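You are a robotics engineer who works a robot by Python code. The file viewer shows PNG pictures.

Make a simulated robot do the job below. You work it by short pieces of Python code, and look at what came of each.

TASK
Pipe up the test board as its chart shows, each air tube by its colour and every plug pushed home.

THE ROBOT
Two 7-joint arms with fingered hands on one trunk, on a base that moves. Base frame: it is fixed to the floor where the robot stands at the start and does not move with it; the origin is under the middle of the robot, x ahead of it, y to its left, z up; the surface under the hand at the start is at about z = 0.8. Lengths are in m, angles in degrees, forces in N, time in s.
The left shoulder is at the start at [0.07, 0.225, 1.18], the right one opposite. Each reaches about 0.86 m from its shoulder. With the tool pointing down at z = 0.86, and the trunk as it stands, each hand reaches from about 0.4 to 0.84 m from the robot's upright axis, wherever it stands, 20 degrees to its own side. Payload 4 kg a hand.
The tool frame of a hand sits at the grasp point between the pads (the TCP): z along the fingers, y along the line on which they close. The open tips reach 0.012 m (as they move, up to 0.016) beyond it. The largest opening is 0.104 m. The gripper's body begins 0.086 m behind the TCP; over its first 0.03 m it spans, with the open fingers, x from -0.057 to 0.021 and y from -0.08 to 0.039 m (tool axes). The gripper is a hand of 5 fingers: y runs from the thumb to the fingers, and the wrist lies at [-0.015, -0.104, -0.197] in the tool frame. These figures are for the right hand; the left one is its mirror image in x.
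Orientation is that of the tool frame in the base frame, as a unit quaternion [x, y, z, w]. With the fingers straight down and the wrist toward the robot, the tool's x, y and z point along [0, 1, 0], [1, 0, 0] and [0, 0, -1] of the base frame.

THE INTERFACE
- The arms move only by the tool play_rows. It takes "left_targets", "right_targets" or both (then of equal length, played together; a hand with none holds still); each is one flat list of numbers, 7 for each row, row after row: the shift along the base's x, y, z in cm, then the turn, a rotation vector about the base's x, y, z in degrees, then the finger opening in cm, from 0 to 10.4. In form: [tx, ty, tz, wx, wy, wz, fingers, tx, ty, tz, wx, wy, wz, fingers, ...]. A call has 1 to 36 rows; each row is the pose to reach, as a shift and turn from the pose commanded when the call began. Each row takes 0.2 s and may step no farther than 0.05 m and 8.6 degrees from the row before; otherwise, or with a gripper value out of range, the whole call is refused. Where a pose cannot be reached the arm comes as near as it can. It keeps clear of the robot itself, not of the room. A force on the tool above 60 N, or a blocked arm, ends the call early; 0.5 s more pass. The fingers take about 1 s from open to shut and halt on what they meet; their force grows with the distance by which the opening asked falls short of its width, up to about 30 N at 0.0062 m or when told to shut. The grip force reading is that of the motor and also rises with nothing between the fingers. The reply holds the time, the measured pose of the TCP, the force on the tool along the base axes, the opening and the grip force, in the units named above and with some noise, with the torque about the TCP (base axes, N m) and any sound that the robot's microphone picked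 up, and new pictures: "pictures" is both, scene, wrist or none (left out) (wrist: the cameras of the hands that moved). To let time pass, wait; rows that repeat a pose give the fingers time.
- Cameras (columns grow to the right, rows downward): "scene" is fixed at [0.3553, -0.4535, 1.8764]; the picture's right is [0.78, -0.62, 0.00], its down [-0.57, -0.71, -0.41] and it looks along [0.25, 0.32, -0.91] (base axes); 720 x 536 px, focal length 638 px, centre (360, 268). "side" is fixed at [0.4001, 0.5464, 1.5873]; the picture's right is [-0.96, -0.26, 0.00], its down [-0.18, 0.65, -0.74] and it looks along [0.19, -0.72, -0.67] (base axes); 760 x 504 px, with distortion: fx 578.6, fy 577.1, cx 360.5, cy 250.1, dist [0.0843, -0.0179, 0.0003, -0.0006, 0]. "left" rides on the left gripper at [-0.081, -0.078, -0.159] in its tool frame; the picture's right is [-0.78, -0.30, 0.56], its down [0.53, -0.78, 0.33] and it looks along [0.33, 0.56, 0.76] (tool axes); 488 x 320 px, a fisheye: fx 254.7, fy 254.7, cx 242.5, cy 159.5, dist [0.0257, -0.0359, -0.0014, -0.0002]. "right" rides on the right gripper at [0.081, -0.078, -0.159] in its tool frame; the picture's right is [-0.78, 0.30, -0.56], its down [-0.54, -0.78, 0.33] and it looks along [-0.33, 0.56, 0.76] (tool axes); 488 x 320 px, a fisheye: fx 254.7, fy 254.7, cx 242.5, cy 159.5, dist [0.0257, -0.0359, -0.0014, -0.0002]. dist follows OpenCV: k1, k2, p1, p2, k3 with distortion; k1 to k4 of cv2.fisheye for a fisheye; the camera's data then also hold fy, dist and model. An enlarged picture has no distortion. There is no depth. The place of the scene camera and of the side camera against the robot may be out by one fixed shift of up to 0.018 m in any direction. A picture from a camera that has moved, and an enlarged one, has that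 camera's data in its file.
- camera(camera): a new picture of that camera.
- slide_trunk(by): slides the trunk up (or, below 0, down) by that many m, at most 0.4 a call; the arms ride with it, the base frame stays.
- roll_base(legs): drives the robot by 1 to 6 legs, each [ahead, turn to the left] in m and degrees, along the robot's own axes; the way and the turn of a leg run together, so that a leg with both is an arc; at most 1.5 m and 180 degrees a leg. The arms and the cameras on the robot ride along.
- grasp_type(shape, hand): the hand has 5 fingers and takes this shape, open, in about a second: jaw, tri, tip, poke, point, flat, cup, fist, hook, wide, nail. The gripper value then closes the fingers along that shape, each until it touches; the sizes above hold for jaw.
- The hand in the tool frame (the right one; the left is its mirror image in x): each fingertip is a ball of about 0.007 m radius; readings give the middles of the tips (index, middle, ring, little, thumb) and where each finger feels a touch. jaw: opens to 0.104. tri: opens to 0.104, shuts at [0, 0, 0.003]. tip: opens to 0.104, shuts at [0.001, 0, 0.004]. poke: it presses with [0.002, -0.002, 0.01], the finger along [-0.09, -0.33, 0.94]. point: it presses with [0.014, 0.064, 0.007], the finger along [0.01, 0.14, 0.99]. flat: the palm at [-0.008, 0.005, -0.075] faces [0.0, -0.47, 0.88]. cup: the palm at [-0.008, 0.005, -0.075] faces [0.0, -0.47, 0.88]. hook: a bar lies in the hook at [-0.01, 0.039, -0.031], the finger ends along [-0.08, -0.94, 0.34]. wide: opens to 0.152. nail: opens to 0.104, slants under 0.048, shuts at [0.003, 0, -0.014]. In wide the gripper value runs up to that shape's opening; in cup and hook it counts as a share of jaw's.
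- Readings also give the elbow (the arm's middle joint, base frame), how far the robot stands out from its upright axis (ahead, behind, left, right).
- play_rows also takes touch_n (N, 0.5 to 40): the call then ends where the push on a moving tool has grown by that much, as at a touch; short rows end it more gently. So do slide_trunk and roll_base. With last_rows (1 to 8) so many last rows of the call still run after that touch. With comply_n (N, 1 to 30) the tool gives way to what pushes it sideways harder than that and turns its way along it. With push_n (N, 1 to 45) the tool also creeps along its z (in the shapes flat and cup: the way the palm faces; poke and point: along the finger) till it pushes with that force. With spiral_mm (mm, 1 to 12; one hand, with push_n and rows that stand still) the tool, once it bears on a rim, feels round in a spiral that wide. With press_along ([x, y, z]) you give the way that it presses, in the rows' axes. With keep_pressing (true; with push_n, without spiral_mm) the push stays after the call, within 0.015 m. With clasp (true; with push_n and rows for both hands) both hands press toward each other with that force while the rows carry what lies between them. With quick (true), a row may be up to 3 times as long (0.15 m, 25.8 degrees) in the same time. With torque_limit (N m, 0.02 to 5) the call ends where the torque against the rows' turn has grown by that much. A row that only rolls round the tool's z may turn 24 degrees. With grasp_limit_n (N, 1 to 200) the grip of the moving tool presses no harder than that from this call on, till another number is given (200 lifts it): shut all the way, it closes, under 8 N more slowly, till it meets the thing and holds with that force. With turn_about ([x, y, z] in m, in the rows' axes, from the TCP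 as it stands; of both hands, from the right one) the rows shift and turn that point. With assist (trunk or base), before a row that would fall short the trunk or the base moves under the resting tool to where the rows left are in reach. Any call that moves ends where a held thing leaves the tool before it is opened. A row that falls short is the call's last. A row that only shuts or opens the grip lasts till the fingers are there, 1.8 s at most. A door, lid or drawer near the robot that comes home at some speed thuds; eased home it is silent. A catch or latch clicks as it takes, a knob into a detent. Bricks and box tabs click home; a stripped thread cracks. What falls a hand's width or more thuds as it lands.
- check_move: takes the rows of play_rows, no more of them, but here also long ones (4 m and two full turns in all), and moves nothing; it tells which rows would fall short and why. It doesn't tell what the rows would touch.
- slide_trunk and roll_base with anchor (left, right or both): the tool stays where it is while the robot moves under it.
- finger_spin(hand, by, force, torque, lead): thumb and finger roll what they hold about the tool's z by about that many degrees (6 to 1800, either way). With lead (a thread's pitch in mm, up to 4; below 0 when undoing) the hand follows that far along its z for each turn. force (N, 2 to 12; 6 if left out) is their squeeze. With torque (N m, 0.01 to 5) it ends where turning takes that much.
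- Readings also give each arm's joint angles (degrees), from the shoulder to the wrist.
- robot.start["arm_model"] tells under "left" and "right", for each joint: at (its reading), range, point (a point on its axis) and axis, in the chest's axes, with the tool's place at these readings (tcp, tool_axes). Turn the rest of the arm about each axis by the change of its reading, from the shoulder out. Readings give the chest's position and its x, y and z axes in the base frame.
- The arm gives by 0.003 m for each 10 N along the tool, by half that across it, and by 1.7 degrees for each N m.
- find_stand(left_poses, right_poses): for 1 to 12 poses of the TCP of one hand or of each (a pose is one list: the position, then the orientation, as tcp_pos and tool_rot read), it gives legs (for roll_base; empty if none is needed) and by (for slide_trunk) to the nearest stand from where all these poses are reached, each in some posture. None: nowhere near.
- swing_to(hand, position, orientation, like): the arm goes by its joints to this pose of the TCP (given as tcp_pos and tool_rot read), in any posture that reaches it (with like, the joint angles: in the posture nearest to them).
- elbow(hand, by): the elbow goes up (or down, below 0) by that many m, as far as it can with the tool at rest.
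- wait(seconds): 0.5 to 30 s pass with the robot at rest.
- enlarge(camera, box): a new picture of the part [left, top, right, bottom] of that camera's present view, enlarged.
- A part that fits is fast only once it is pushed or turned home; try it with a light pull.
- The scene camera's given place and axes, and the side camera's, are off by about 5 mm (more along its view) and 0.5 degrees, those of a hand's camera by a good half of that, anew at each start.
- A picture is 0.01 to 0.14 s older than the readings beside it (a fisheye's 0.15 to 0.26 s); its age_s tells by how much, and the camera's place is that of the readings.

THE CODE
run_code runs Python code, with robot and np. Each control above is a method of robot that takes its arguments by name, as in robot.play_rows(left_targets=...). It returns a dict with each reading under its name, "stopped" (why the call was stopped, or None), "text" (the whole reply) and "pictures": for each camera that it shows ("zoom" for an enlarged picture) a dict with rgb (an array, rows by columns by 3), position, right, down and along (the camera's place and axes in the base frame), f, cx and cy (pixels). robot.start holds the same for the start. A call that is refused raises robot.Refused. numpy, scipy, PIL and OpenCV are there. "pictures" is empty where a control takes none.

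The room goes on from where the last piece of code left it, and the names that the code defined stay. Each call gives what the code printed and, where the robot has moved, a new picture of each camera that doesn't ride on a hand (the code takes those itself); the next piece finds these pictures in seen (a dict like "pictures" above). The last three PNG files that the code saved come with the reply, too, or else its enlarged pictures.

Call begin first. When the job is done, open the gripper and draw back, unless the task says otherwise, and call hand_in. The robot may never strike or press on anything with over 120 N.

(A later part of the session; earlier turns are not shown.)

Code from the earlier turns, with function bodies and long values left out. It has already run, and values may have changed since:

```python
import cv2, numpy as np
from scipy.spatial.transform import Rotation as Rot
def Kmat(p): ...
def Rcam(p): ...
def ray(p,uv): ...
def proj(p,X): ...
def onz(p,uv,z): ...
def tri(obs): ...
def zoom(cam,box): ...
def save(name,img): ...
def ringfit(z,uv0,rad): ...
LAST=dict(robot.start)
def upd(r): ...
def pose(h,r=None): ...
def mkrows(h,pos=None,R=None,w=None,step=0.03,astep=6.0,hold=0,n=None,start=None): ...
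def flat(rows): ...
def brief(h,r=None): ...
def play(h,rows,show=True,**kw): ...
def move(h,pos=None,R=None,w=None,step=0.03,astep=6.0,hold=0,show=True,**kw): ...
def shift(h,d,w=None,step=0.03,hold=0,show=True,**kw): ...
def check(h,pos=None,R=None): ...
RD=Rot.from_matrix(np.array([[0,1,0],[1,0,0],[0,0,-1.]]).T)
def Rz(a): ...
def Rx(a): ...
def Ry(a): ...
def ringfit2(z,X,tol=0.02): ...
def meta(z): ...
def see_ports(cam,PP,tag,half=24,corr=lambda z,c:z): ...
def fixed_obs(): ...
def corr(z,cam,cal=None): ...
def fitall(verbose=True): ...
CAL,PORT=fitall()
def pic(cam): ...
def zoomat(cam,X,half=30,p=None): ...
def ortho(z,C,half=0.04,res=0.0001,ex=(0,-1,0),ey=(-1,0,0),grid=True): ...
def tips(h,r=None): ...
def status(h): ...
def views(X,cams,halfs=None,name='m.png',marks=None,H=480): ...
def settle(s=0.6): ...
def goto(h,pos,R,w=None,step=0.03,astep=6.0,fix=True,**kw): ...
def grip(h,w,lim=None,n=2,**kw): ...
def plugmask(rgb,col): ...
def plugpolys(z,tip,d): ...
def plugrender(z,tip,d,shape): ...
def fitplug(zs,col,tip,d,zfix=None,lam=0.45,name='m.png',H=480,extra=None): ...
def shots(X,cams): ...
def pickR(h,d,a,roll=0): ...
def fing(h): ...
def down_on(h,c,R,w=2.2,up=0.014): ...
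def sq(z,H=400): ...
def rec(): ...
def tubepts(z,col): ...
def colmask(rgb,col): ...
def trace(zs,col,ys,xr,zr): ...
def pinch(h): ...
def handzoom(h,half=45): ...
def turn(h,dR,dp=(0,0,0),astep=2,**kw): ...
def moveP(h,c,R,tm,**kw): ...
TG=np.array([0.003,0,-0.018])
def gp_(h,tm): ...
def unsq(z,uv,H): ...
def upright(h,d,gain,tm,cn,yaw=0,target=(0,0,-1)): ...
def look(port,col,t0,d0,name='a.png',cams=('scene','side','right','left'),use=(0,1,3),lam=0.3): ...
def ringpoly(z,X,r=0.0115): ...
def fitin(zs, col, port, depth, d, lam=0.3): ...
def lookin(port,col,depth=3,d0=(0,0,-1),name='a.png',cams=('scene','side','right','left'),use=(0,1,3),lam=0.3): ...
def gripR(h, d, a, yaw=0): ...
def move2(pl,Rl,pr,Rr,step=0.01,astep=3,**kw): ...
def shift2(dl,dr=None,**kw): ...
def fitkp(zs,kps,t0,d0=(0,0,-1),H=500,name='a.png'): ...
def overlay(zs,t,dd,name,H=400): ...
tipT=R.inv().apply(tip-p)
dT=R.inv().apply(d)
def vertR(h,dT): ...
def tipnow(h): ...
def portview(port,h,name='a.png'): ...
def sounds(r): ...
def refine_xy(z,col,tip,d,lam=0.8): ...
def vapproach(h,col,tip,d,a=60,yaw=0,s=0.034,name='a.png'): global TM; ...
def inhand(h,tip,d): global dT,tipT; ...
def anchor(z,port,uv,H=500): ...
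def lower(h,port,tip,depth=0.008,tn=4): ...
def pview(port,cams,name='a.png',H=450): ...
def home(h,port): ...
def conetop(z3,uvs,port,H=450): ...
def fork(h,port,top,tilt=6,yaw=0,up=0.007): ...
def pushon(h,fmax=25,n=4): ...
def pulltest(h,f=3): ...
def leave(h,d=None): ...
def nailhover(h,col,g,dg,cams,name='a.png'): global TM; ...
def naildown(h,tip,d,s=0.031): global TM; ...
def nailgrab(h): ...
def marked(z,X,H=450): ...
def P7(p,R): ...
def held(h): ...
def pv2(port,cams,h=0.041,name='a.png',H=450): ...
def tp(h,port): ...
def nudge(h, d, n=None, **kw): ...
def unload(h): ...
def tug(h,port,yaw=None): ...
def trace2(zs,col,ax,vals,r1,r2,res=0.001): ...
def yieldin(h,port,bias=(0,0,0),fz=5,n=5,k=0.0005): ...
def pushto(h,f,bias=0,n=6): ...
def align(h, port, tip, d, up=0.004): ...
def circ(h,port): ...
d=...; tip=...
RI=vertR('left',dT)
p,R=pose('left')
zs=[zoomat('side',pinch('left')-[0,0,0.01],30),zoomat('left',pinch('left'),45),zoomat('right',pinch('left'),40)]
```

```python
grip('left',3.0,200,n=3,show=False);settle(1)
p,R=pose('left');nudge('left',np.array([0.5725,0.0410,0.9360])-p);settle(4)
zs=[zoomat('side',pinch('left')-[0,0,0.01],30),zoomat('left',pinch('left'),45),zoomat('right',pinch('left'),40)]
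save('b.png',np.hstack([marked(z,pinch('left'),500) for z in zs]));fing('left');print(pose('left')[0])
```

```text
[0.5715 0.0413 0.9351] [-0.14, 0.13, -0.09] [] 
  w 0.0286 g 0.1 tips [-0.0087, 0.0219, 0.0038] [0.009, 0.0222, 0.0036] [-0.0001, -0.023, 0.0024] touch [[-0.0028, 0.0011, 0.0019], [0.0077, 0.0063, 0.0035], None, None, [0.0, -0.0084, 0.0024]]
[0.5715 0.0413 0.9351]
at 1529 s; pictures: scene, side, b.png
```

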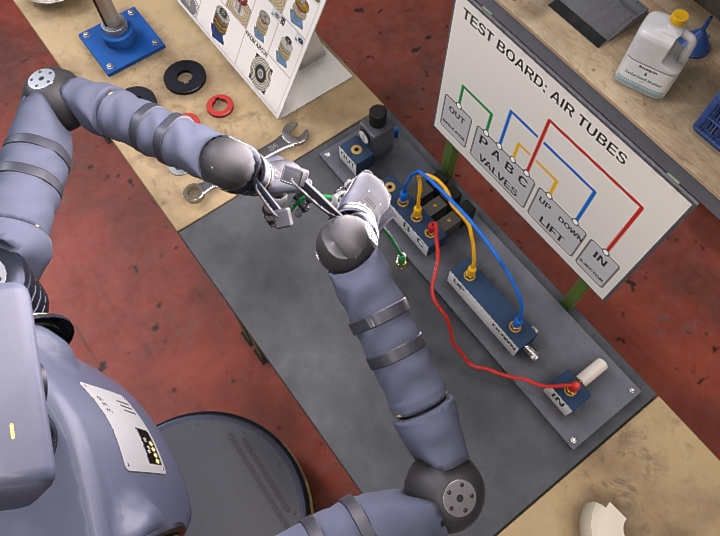

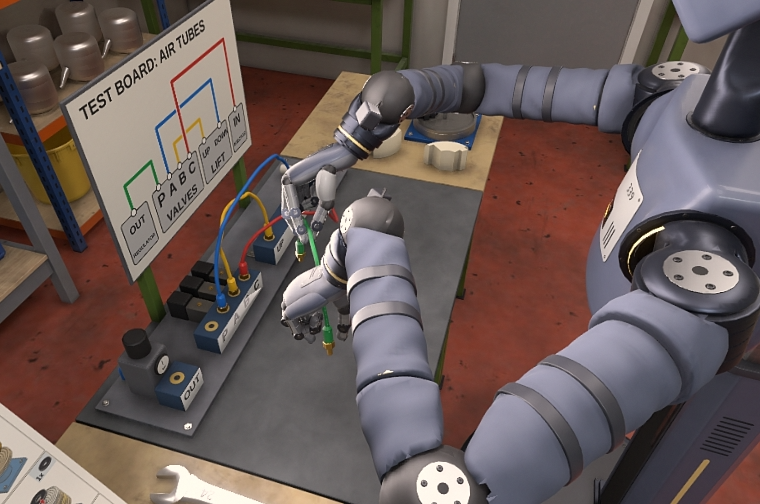

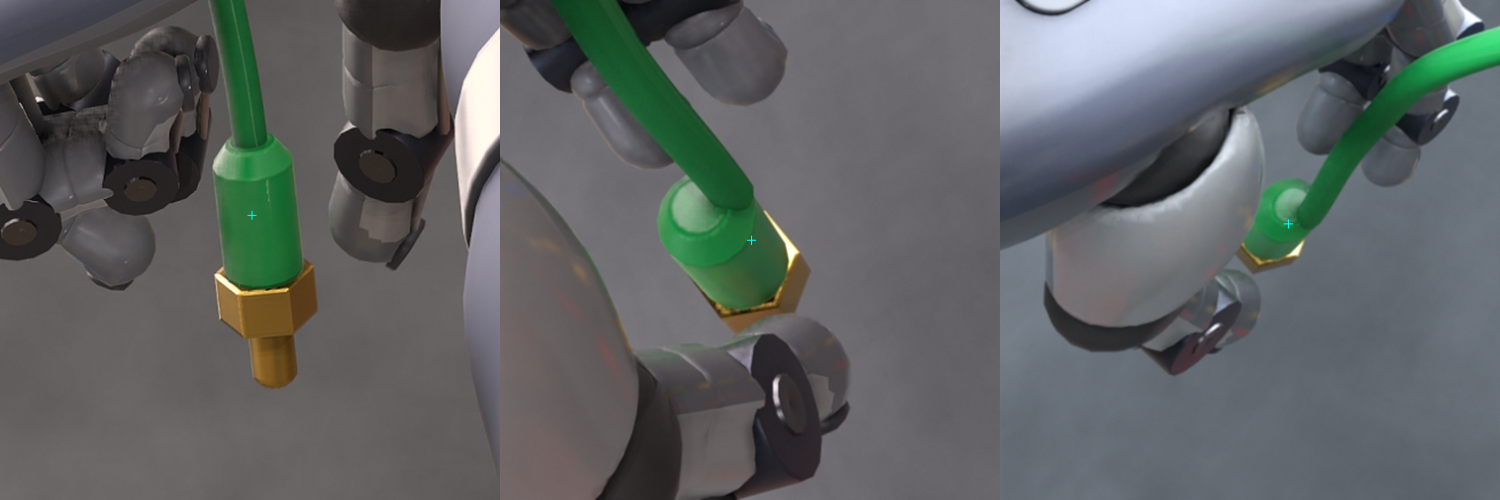

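```python
settle(10)
out=[]
for i in range(4):
    settle(0.5+0.13*i);out.append(marked(zoomat('left',pinch('left'),45),pinch('left'),400))
save('b.png',np.hstack(out))
```

```text
at 1542 s; pictures: scene, side, b.png
```

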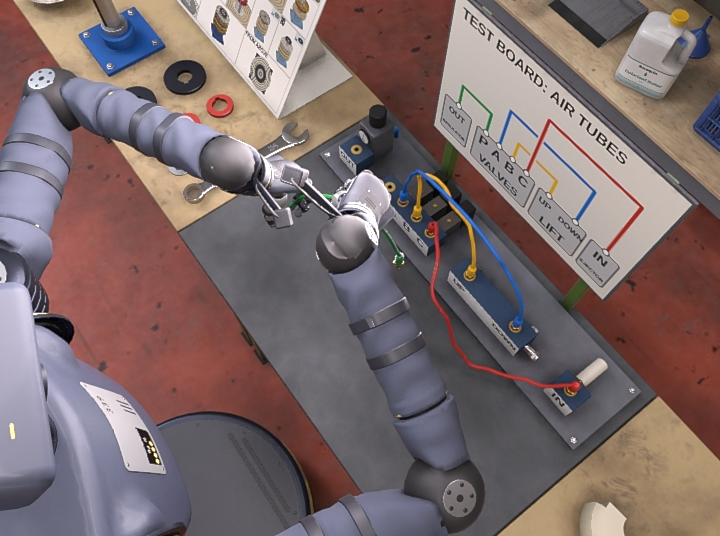

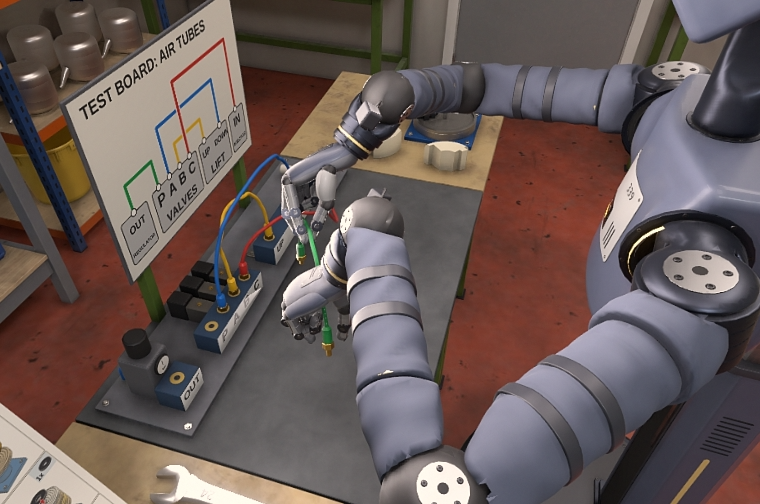

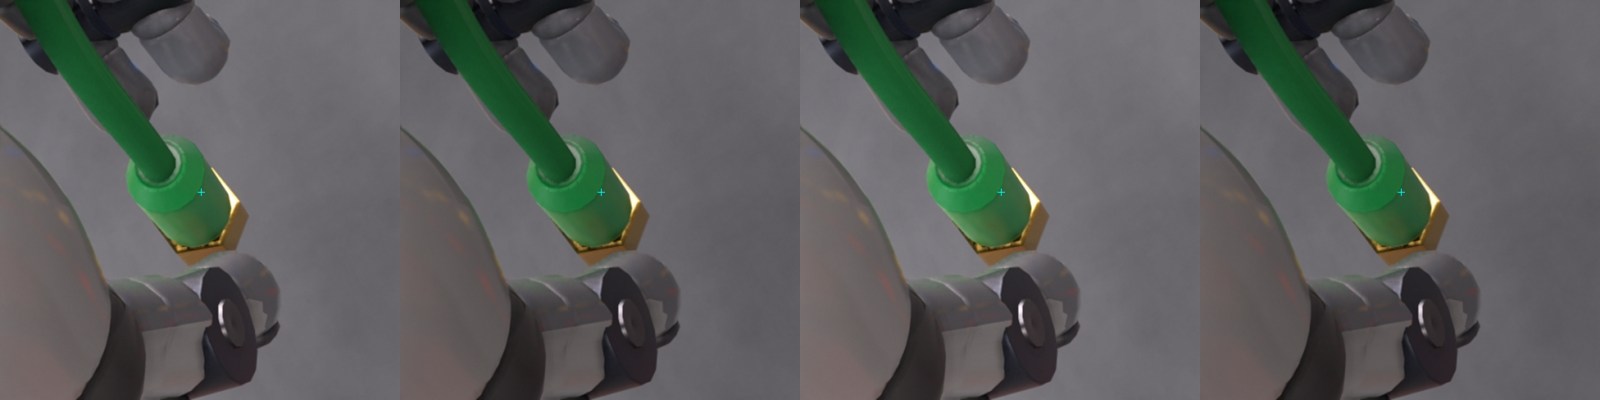

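```python
grip('left',0,5,n=3,show=False);settle();fing('left')
t=np.array(LAST['left_fingertips'])
if abs(t[0,1]-t[1,1])<0.0035:
    grip('left',0,12,n=3,show=False);settle(1);fing('left')
zs=[zoomat('side',pinch('left')-[0,0,0.01],30),zoomat('left',pinch('left'),45),zoomat('right',pinch('left'),40)]
save('b.png',np.hstack([marked(z,pinch('left'),500) for z in zs]))
```

```text
w 0.0092 g 3.5 tips [-0.0082, 0.0071, 0.0032] [0.0086, 0.0121, 0.004] [-0.0009, -0.0146, 0.0025] touch [[-0.0035, 0.0029, 0.0016], [0.0073, 0.0078, 0.0031], None, None, [0.0004, -0.0077, 0.0025]]
at 1544 s; pictures: scene, side, b.png
```

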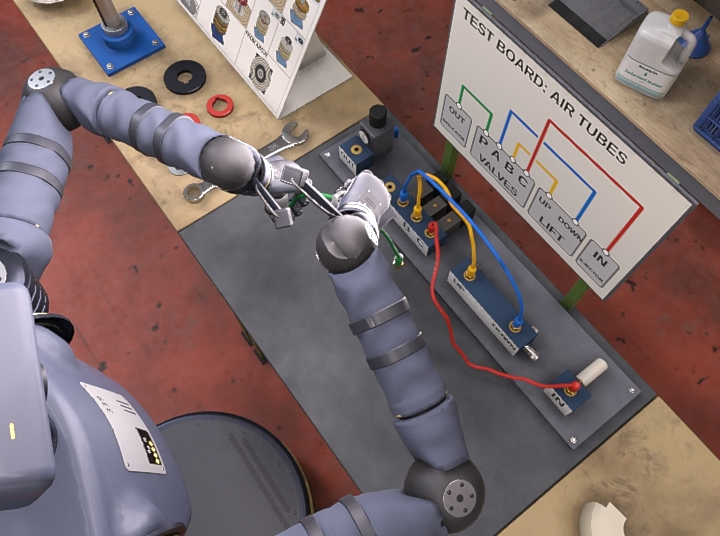

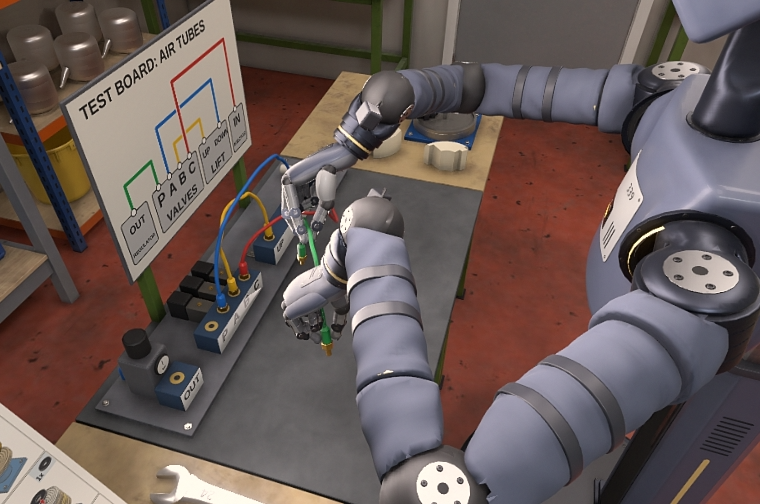

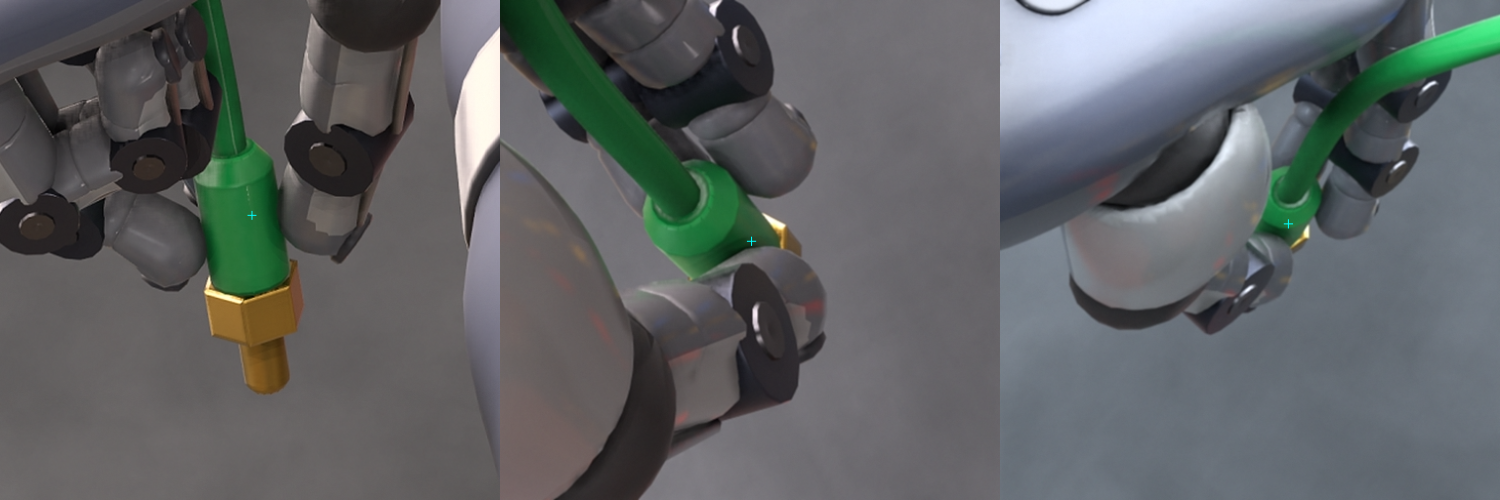

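```python
grip('left',3.0,200,n=3,show=False);settle(1)
p,R=pose('left');nudge('left',R.apply([0.0010,-0.0045,0]));settle(10);print(pose('left')[0])
grip('left',0,5,n=3,show=False);settle();fing('left')
t=np.array(LAST['left_fingertips'])
if abs(t[0,1]-t[1,1])<0.0035:
    grip('left',0,12,n=3,show=False);settle(1);fing('left')
zs=[zoomat('side',pinch('left')-[0,0,0.01],30),zoomat('left',pinch('left'),45),zoomat('right',pinch('left'),40)]
save('b.png',np.hstack([marked(z,pinch('left'),500) for z in zs]))
```

```text
[0.5693 0.0432 0.938 ] [0.16, -0.04, 0.07] [] 
[0.5693 0.0431 0.938 ]
  w 0.0086 g 5.1 tips [-0.0083, 0.0116, 0.0039] [0.0085, 0.0096, 0.003] [0.0003, -0.0135, 0.0034] touch [[-0.0074, 0.0065, 0.0025], [0.0044, 0.005, 0.0071], None, None, [-0.0013, -0.0068, 0.004]]
  w 0.0054 g 11.9 tips [-0.0101, 0.0123, 0.0039] [0.009, 0.0079, 0.0044] [0.0006, -0.0109, 0.0032] touch [[-0.0079, 0.007, 0.0038], [0.0055, 0.0053, 0.0079], None, None, [-0.0018, -0.0075, 0.0039]]
at 1564 s; pictures: scene, side, b.png
```

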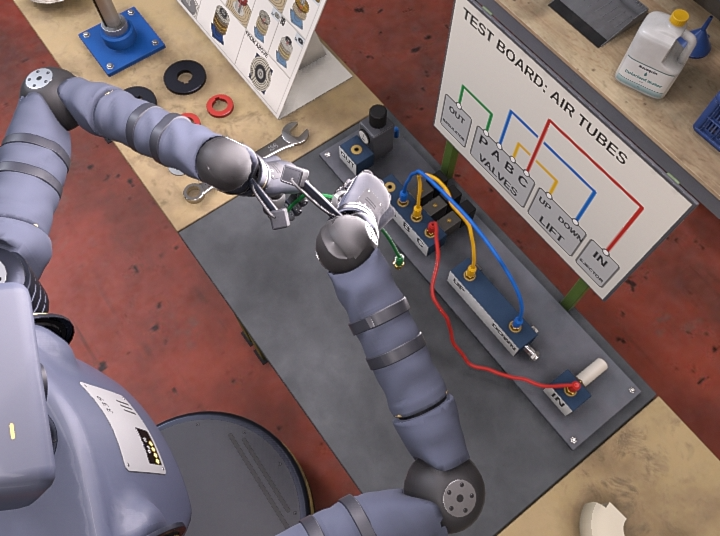

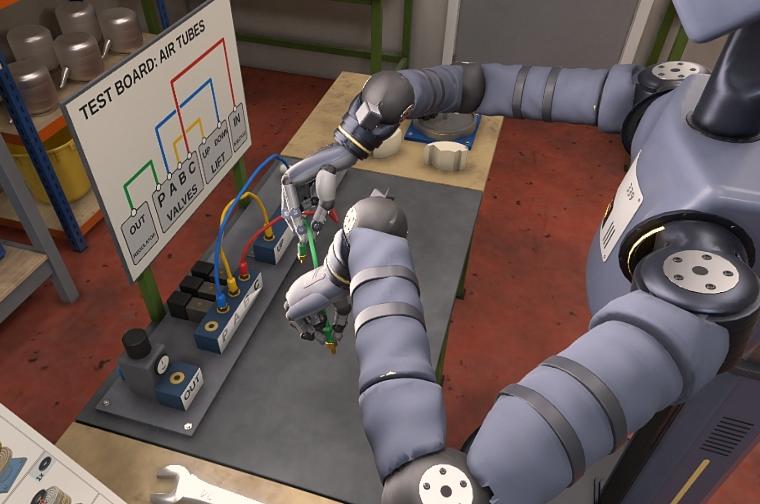

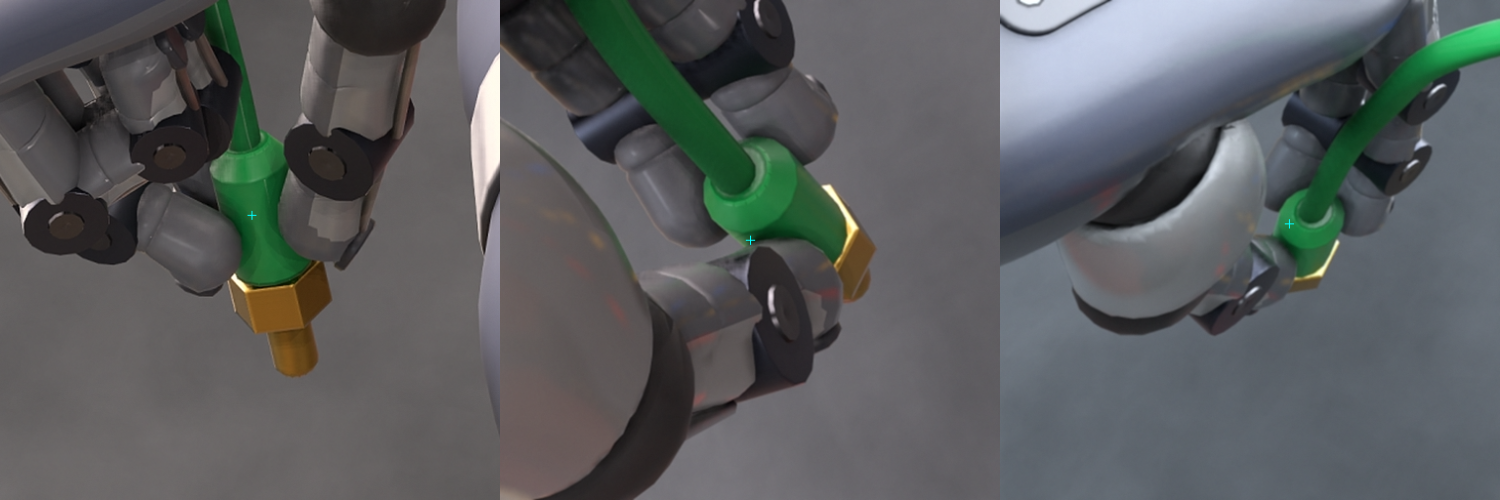

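```python
for i in range(4):
    settle(2);fing('left')
zs=[zoomat('side',pinch('left')-[0,0,0.01],30),zoomat('left',pinch('left'),45),zoomat('right',pinch('left'),40)]
save('b.png',np.hstack([marked(z,pinch('left'),500) for z in zs]))
```

```text
w 0.0054 g 11.7 tips [-0.0101, 0.0123, 0.0039] [0.0083, 0.0083, 0.0044] [0.0, -0.0119, 0.0028] touch [[-0.0075, 0.0071, 0.0045], [0.0054, 0.0045, 0.0076], None, None, [-0.002, -0.0069, 0.0038]]
  w 0.0049 g 11.6 tips [-0.0101, 0.0123, 0.0039] [0.009, 0.0076, 0.0035] [0.0, -0.0119, 0.0028] touch [[-0.0077, 0.0081, 0.0035], [0.0052, 0.004, 0.0062], None, None, [-0.0013, -0.0069, 0.0037]]
  w 0.0049 g 11.1 tips [-0.0101, 0.0123, 0.0039] [0.009, 0.0076, 0.0035] [0.0, -0.0119, 0.0028] touch [[-0.0073, 0.0071, 0.0041], [0.0048, 0.0044, 0.0055], None, None, [-0.0013, -0.0071, 0.0043]]
  w 0.0057 g 11.8 tips [-0.0092, 0.0111, 0.0038] [0.009, 0.0076, 0.0035] [0.0015, -0.0123, 0.0028] touch [[-0.0079, 0.0076, 0.0024], [0.0054, 0.0046, 0.0054], None, None, [-0.0008, -0.0069, 0.0026]]
at 1573 s; pictures: scene, side, b.png
```

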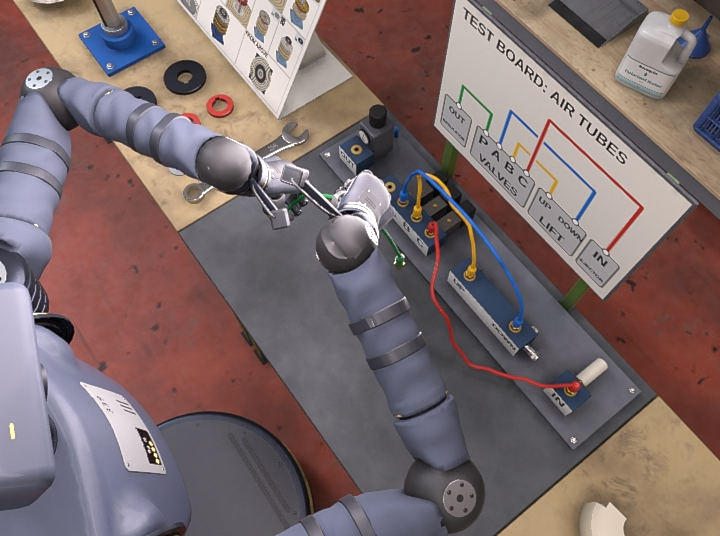

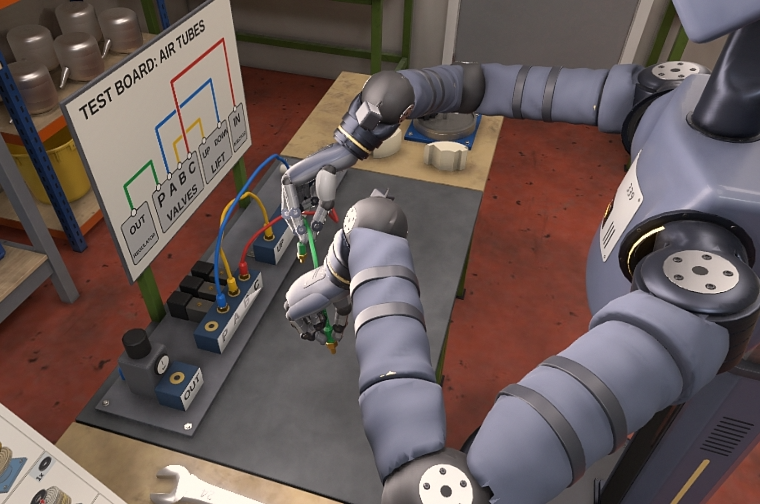

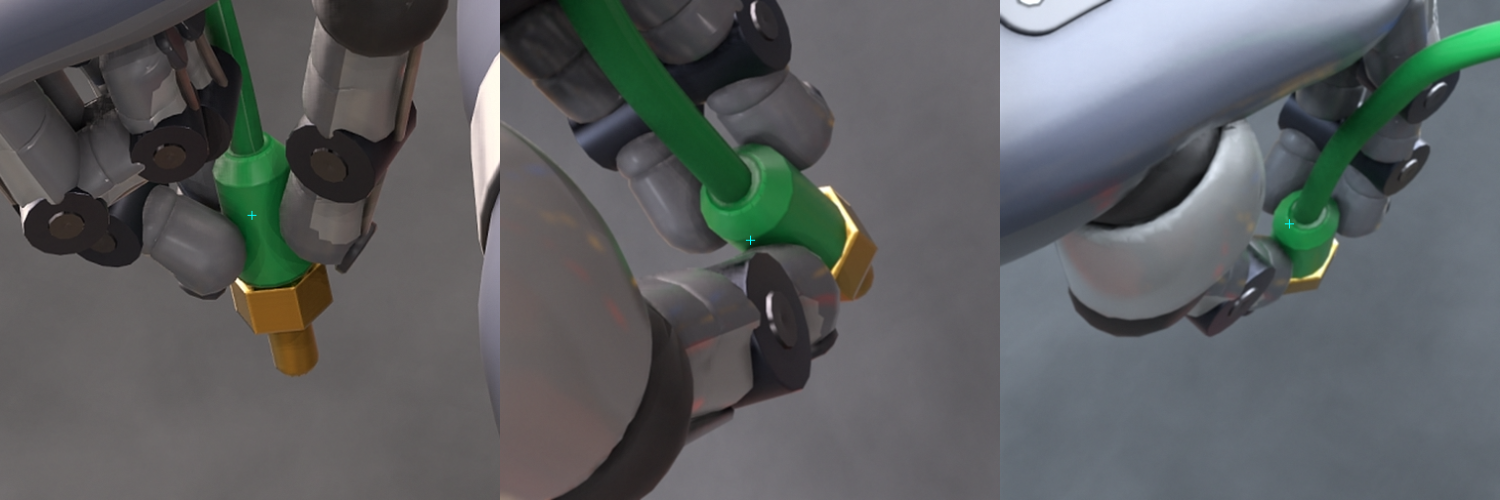

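```python
tip,d=fitkp(zs,[(0,47,(249,145)),(0,0,(296,371)),(1,47,(232,182)),(1,0,(354,286)),(2,47,(306,215)),(2,22,(305,260))],tip,d)
inhand('left',tip,d);RI=vertR('left',dT);print(RI.apply([0,0,1]),RI.apply([0,1,0]))
X=np.array([0.77,-0.15,0.95])
z2=[zoomat('scene',X,90),zoomat('side',X,90)]
T=trace2(z2,'blue',1,np.arange(-0.04,-0.33,-0.03),(0.72,0.82),(0.89,1.03));print(T.round(3))
save('b.png',np.hstack([marked(z,T[:,:3],500) for z in z2]))
```

```text
tip [0.5604 0.0471 0.9002] dir [-0.231  0.229 -0.946] res [-0.8 -0.  -0.4 -1.   1.4  2.   1.   0.9  1.  -0.  -0.9 -2.2]
in tool [ 0.0025 -0.0016  0.0389] [ 0.19  -0.043  0.981]
[ 0.0469 -0.1893 -0.9808] [0.9988 0.0241 0.0431]
[[ 0.782 -0.04   0.945  4.807  2.   ]
 [ 0.773 -0.07   1.006  5.522  2.   ]
 [ 0.801 -0.1    0.955  5.914  2.   ]
 [ 0.767 -0.13   1.025  5.688  2.   ]
 [ 0.768 -0.16   1.023  5.616  2.   ]
 [ 0.764 -0.19   1.028  5.458  2.   ]
 [ 0.761 -0.22   1.027  5.689  2.   ]
 [ 0.759 -0.25   1.021  5.52   2.   ]
 [ 0.761 -0.28   0.999  3.605  2.   ]
 [ 0.764 -0.31   0.971  3.947  2.   ]]
at 1573 s; pictures: a.png, b.png
```

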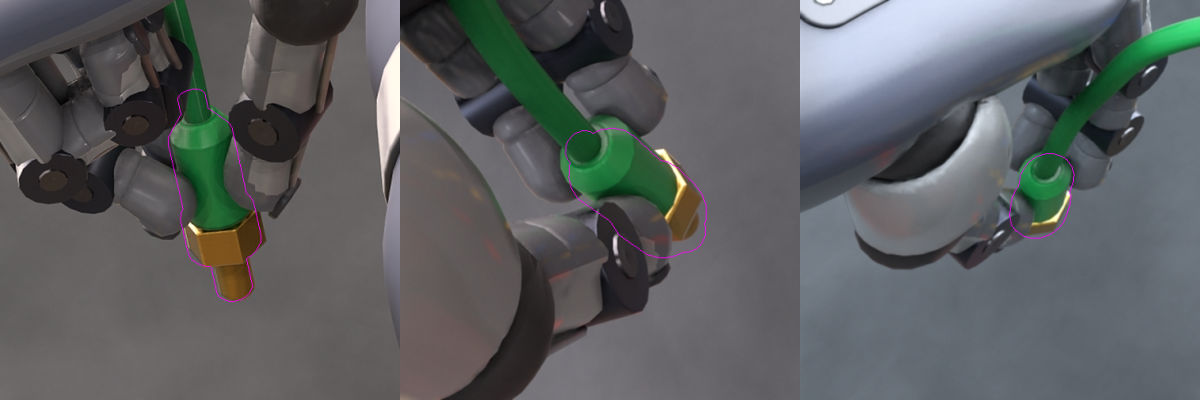

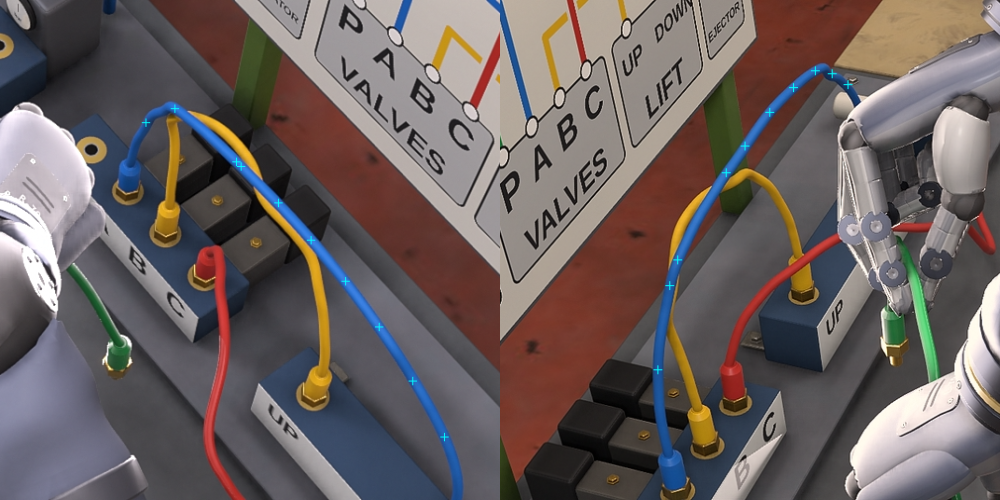

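```python
RI=Rz(-25)*vertR('left',dT)
Rr=Rz(-20)*Rx(45)*RD
pl=PORT['P']+[0,0,0.035]-RI.apply(tipT);pr=np.array([0.722,-0.075,1.015])-Rr.apply(TG)
print(check('left',pl,RI).split('\n')[0][:200]);print(check('right',pr,Rr).split('\n')[0][:200])
p0,R0=pose('left');p1,R1=pose('right')
def mid(Ra,Rb,f): return Rot.from_rotvec((Rb*Ra.inv()).as_rotvec()*f)*Ra
move2(p0+(pl-p0)*0.5+[0,0,0.005],mid(R0,RI,0.5),p1+(pr-p1)*0.5+[0,0,0.005],mid(R1,Rr,0.5),step=0.005,astep=1.5);settle();fing('left')
```

```text
every row is in reach
every row is in reach
left t 1577.4 p [0.6762 0.0275 0.933 ] z [-0.103 -0.069 -0.992] y [ 0.977 -0.193 -0.088] F [0.4, 0.4, -0.3] T [-0.02, -0.03, 0.01] w 0.0061 g 12.1 stop None
right t 1577.4 p [ 0.6766 -0.0544  1.0216] z [ 0.069  0.604 -0.794] y [ 0.996 -0.087  0.02 ] F [0.7, -0.1, 0.2] T [0.03, 0.0, 0.02] w 0.0 g 7.3 stop None
  w 0.0053 g 12.3 tips [-0.0073, 0.0117, 0.0046] [0.009, 0.0076, 0.0035] [-0.0004, -0.0118, 0.0037] touch [[-0.0077, 0.0061, 0.0041], [0.0049, 0.0047, 0.0061], None, None, [-0.0026, -0.0066, 0.0044]]
at 1578 s; pictures: scene, side
```

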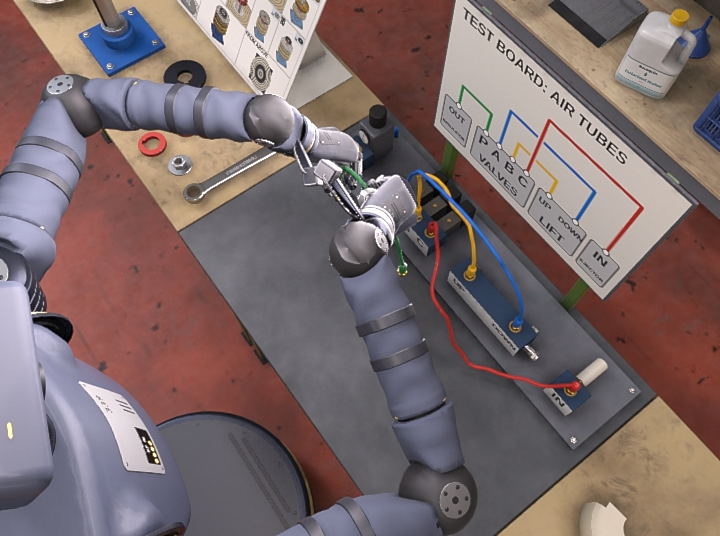

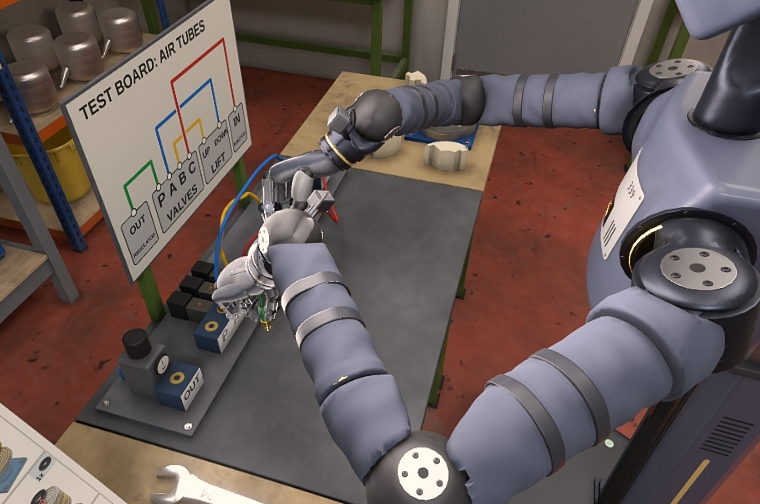

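```python
move2(pl,RI,pr,Rr,step=0.004,astep=1.2,touch_n=4);settle(1);fing('left')
shift2([0,0,-0.023],[0,0,-0.02],step=0.003,touch_n=4);settle(1)
print((tipnow('left')-PORT['P'])*1000)
c=PORT['P']+[0,0,0.022]
zs=[zoomat('scene',c,26),zoomat('side',c,30),zoomat('left',c,45),zoomat('right',c,35)]
save('b.png',np.hstack([marked(z,np.array([PORT['P'],tipnow('left')]),500) for z in zs]))
```

```text
left t 1584.6 p [0.7867 0.0143 0.9225] z [-0.03  -0.191 -0.981] y [ 0.915 -0.4    0.05 ] F [-0.1, -0.4, -0.2] T [0.03, -0.01, 0.0] w 0.0057 g 12.2 stop None
right t 1584.6 p [ 0.7242 -0.0658  1.0009] z [ 0.241  0.666 -0.706] y [ 0.941 -0.34   0.001] F [-0.2, 1.5, -1.1] T [-0.01, -0.02, -0.05] w 0.0 g 6.8 stop None
  w 0.0057 g 11.9 tips [-0.0077, 0.0103, 0.0039] [0.009, 0.0076, 0.0035] [0.0008, -0.012, 0.0022] touch [[-0.0054, 0.0066, 0.0044], [0.0063, 0.0037, 0.0059], None, None, [0.0002, -0.0069, 0.0024]]
left t 1587.8 p [0.7861 0.0141 0.8989] z [-0.03  -0.191 -0.981] y [ 0.915 -0.4    0.05 ] F [1.0, 0.8, 0.4] T [0.02, 0.01, 0.0] w 0.006 g 8.3 stop None
right t 1587.8 p [ 0.7242 -0.0654  0.9806] z [ 0.24   0.665 -0.707] y [ 0.941 -0.339 -0.   ] F [0.7, -0.2, -0.6] T [0.05, 0.0, -0.02] w 0.0 g 6.2 stop None
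[ 0.6517  0.4216 11.6984]
at 1589 s; pictures: scene, side, b.png
```

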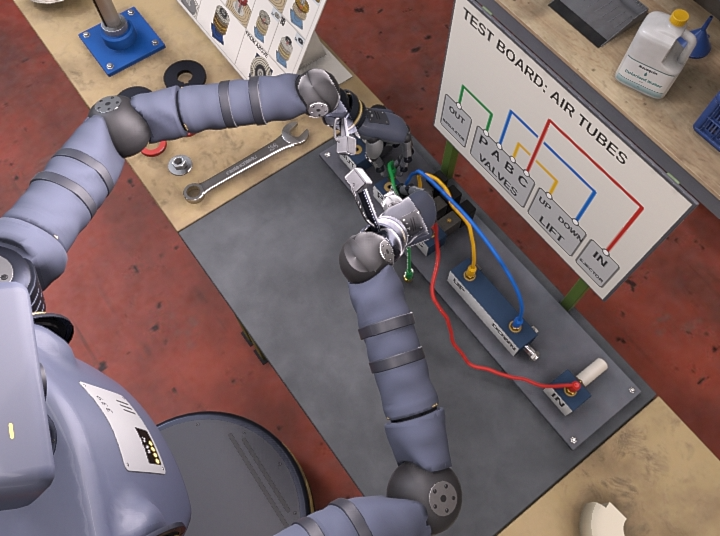

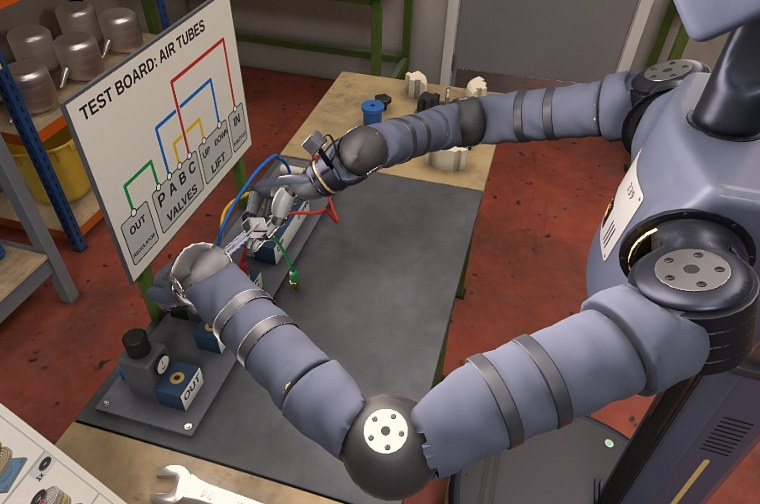

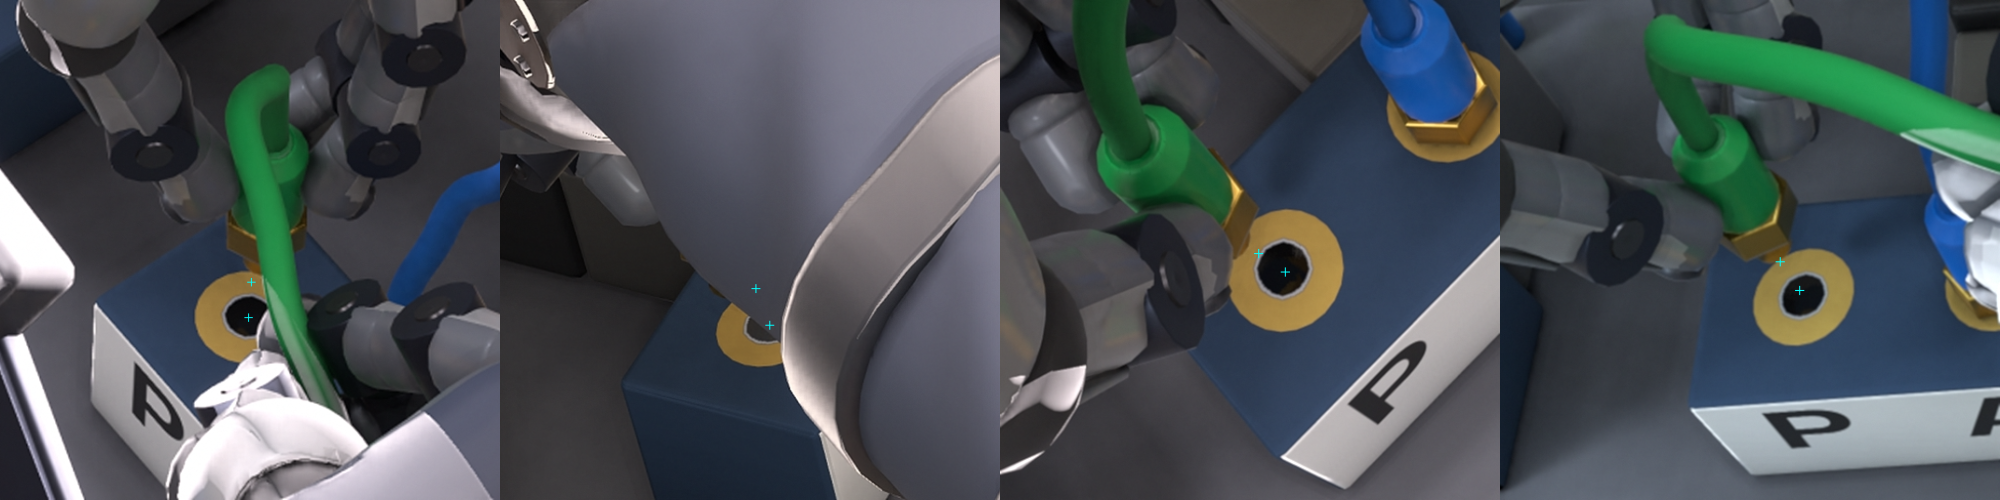

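```python
r=upd(robot.elbow(hand='left',by=0.08));settle(1);status('left');fing('left')
zs=[zoomat('scene',c,26),zoomat('side',c,30),zoomat('left',c,45),zoomat('right',c,35)]
save('b.png',np.hstack([marked(z,np.array([PORT['P'],tipnow('left')]),500) for z in zs]))
```

```text
left t 1593.6 p [0.7863 0.0145 0.8998] z [-0.033 -0.19  -0.981] y [ 0.915 -0.4    0.047] F [0.9, -0.2, -0.5] T [0.05, -0.03, 0.02] w 0.0067 g 8.0 stop None
 joints [89.7, 42.8, -98.5, 74.2, 94.2, -40.6, 13.5] elbow [0.4397, 0.2683, 1.1276] chest [0.0884, -0.1496, 1.1338]
 index [0.7935 0.0019 0.8982] thumb [0.7744 0.0203 0.8962] tool [-0.0081, 0.0116, 0.0037] [0.0011, -0.0134, 0.0028]
  left_touch [[-0.0069, 0.0085, 0.004], [0.0053, 0.0038, 0.0047], None, None, [-0.0007, -0.0072, 0.0028]]
  w 0.0067 g 8.0 tips [-0.0081, 0.0116, 0.0037] [0.009, 0.0076, 0.0035] [0.0011, -0.0134, 0.0028] touch [[-0.0069, 0.0085, 0.004], [0.0053, 0.0038, 0.0047], None, None, [-0.0007, -0.0072, 0.0028]]
at 1594 s; pictures: scene, side, b.png
```

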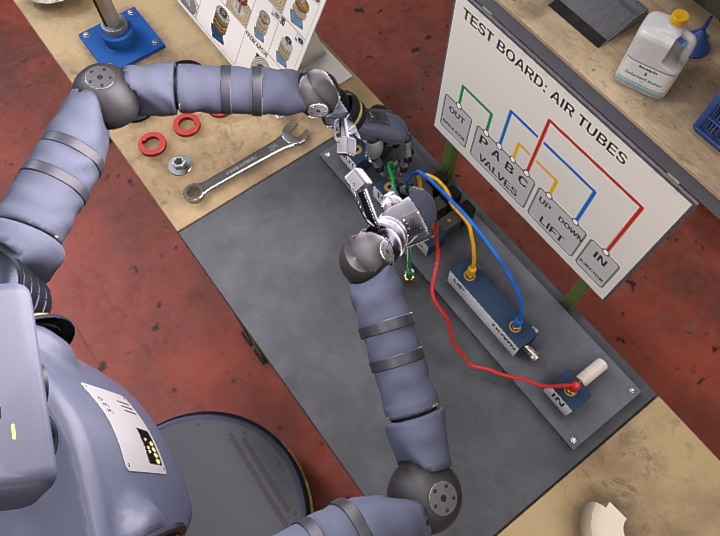

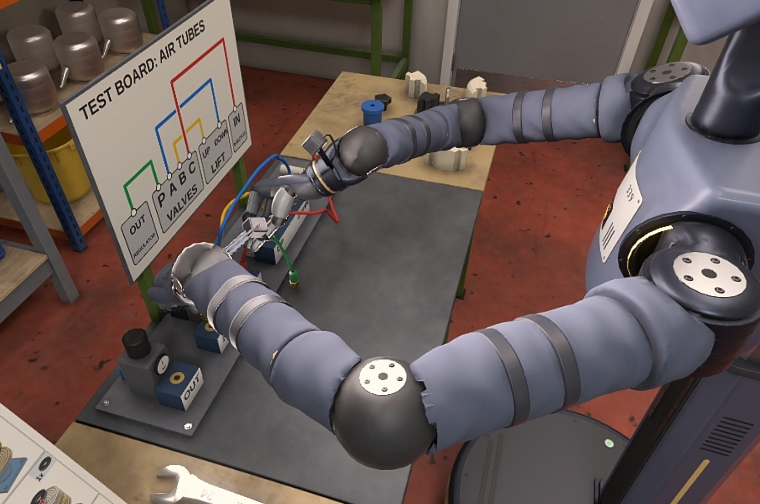

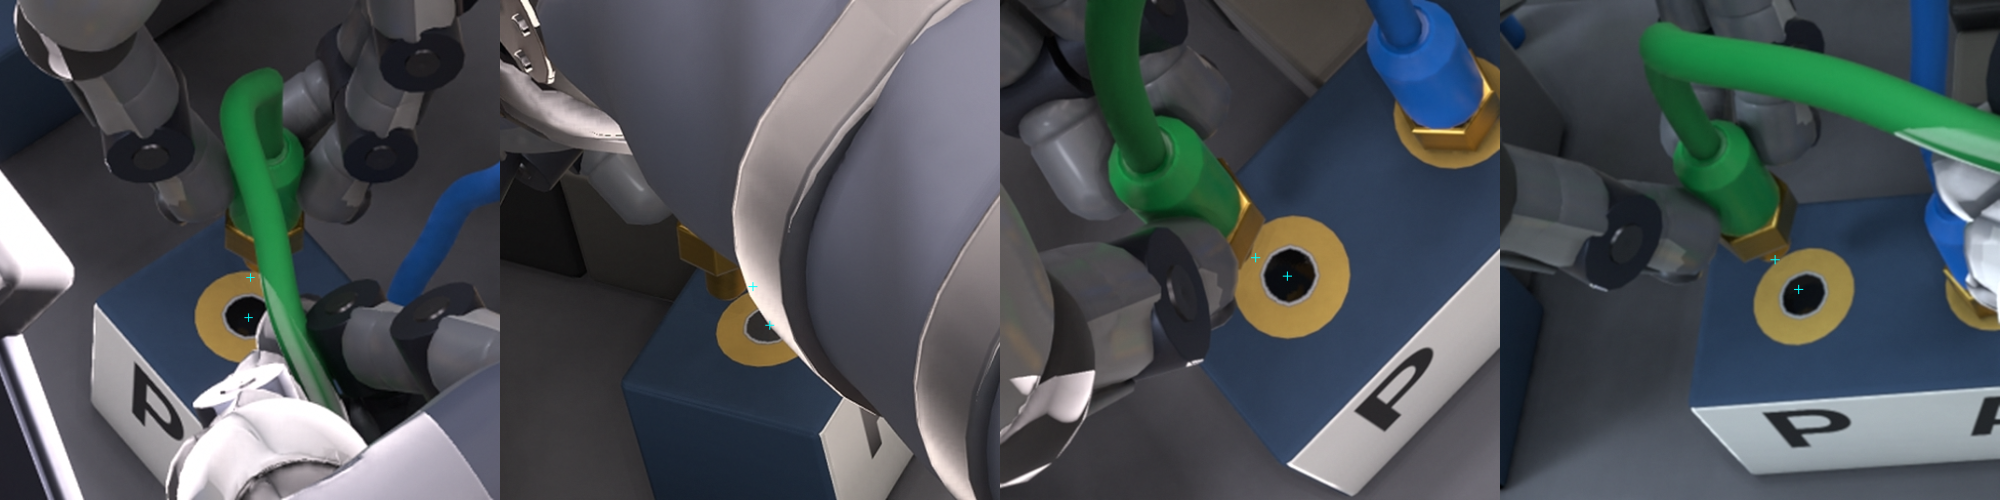

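```python
grip('left',0,12,n=3,show=False);settle();fing('left')
p,R=pose('left');t=tipnow('left');R2=Rz(10)*R
goto('left',t+[-0.004,0,-0.002]-R2.apply(tipT),R2,step=0.002,astep=1.5);settle(1);fing('left')
zs=[zoomat('scene',c,26),zoomat('side',c,30),zoomat('left',c,45),zoomat('right',c,35)]
save('b.png',np.hstack([marked(z,np.array([PORT['P'],tipnow('left')]),500) for z in zs]))
```

```text
w 0.0056 g 8.6 tips [-0.0081, 0.0116, 0.0037] [0.009, 0.0076, 0.0035] [-0.0002, -0.0121, 0.0025] touch [[-0.0067, 0.0083, 0.0044], [0.0052, 0.0042, 0.0062], None, None, [-0.0014, -0.0074, 0.0048]]
left t 1600.9 p [0.7828 0.0149 0.8993] z [-0.004 -0.188 -0.982] y [ 0.972 -0.23   0.04 ] F [0.1, 0.3, 0.1] T [0.0, 0.01, 0.01] w 0.0058 g 8.1 stop None
  w 0.0046 g 8.5 tips [-0.0083, 0.0112, 0.0035] [0.009, 0.0076, 0.0035] [-0.0002, -0.0121, 0.0025] touch [[-0.0071, 0.006, 0.0036], [0.0042, 0.0043, 0.007], None, None, [-0.0009, -0.0065, 0.004]]
at 1602 s; pictures: scene, side, b.png
```

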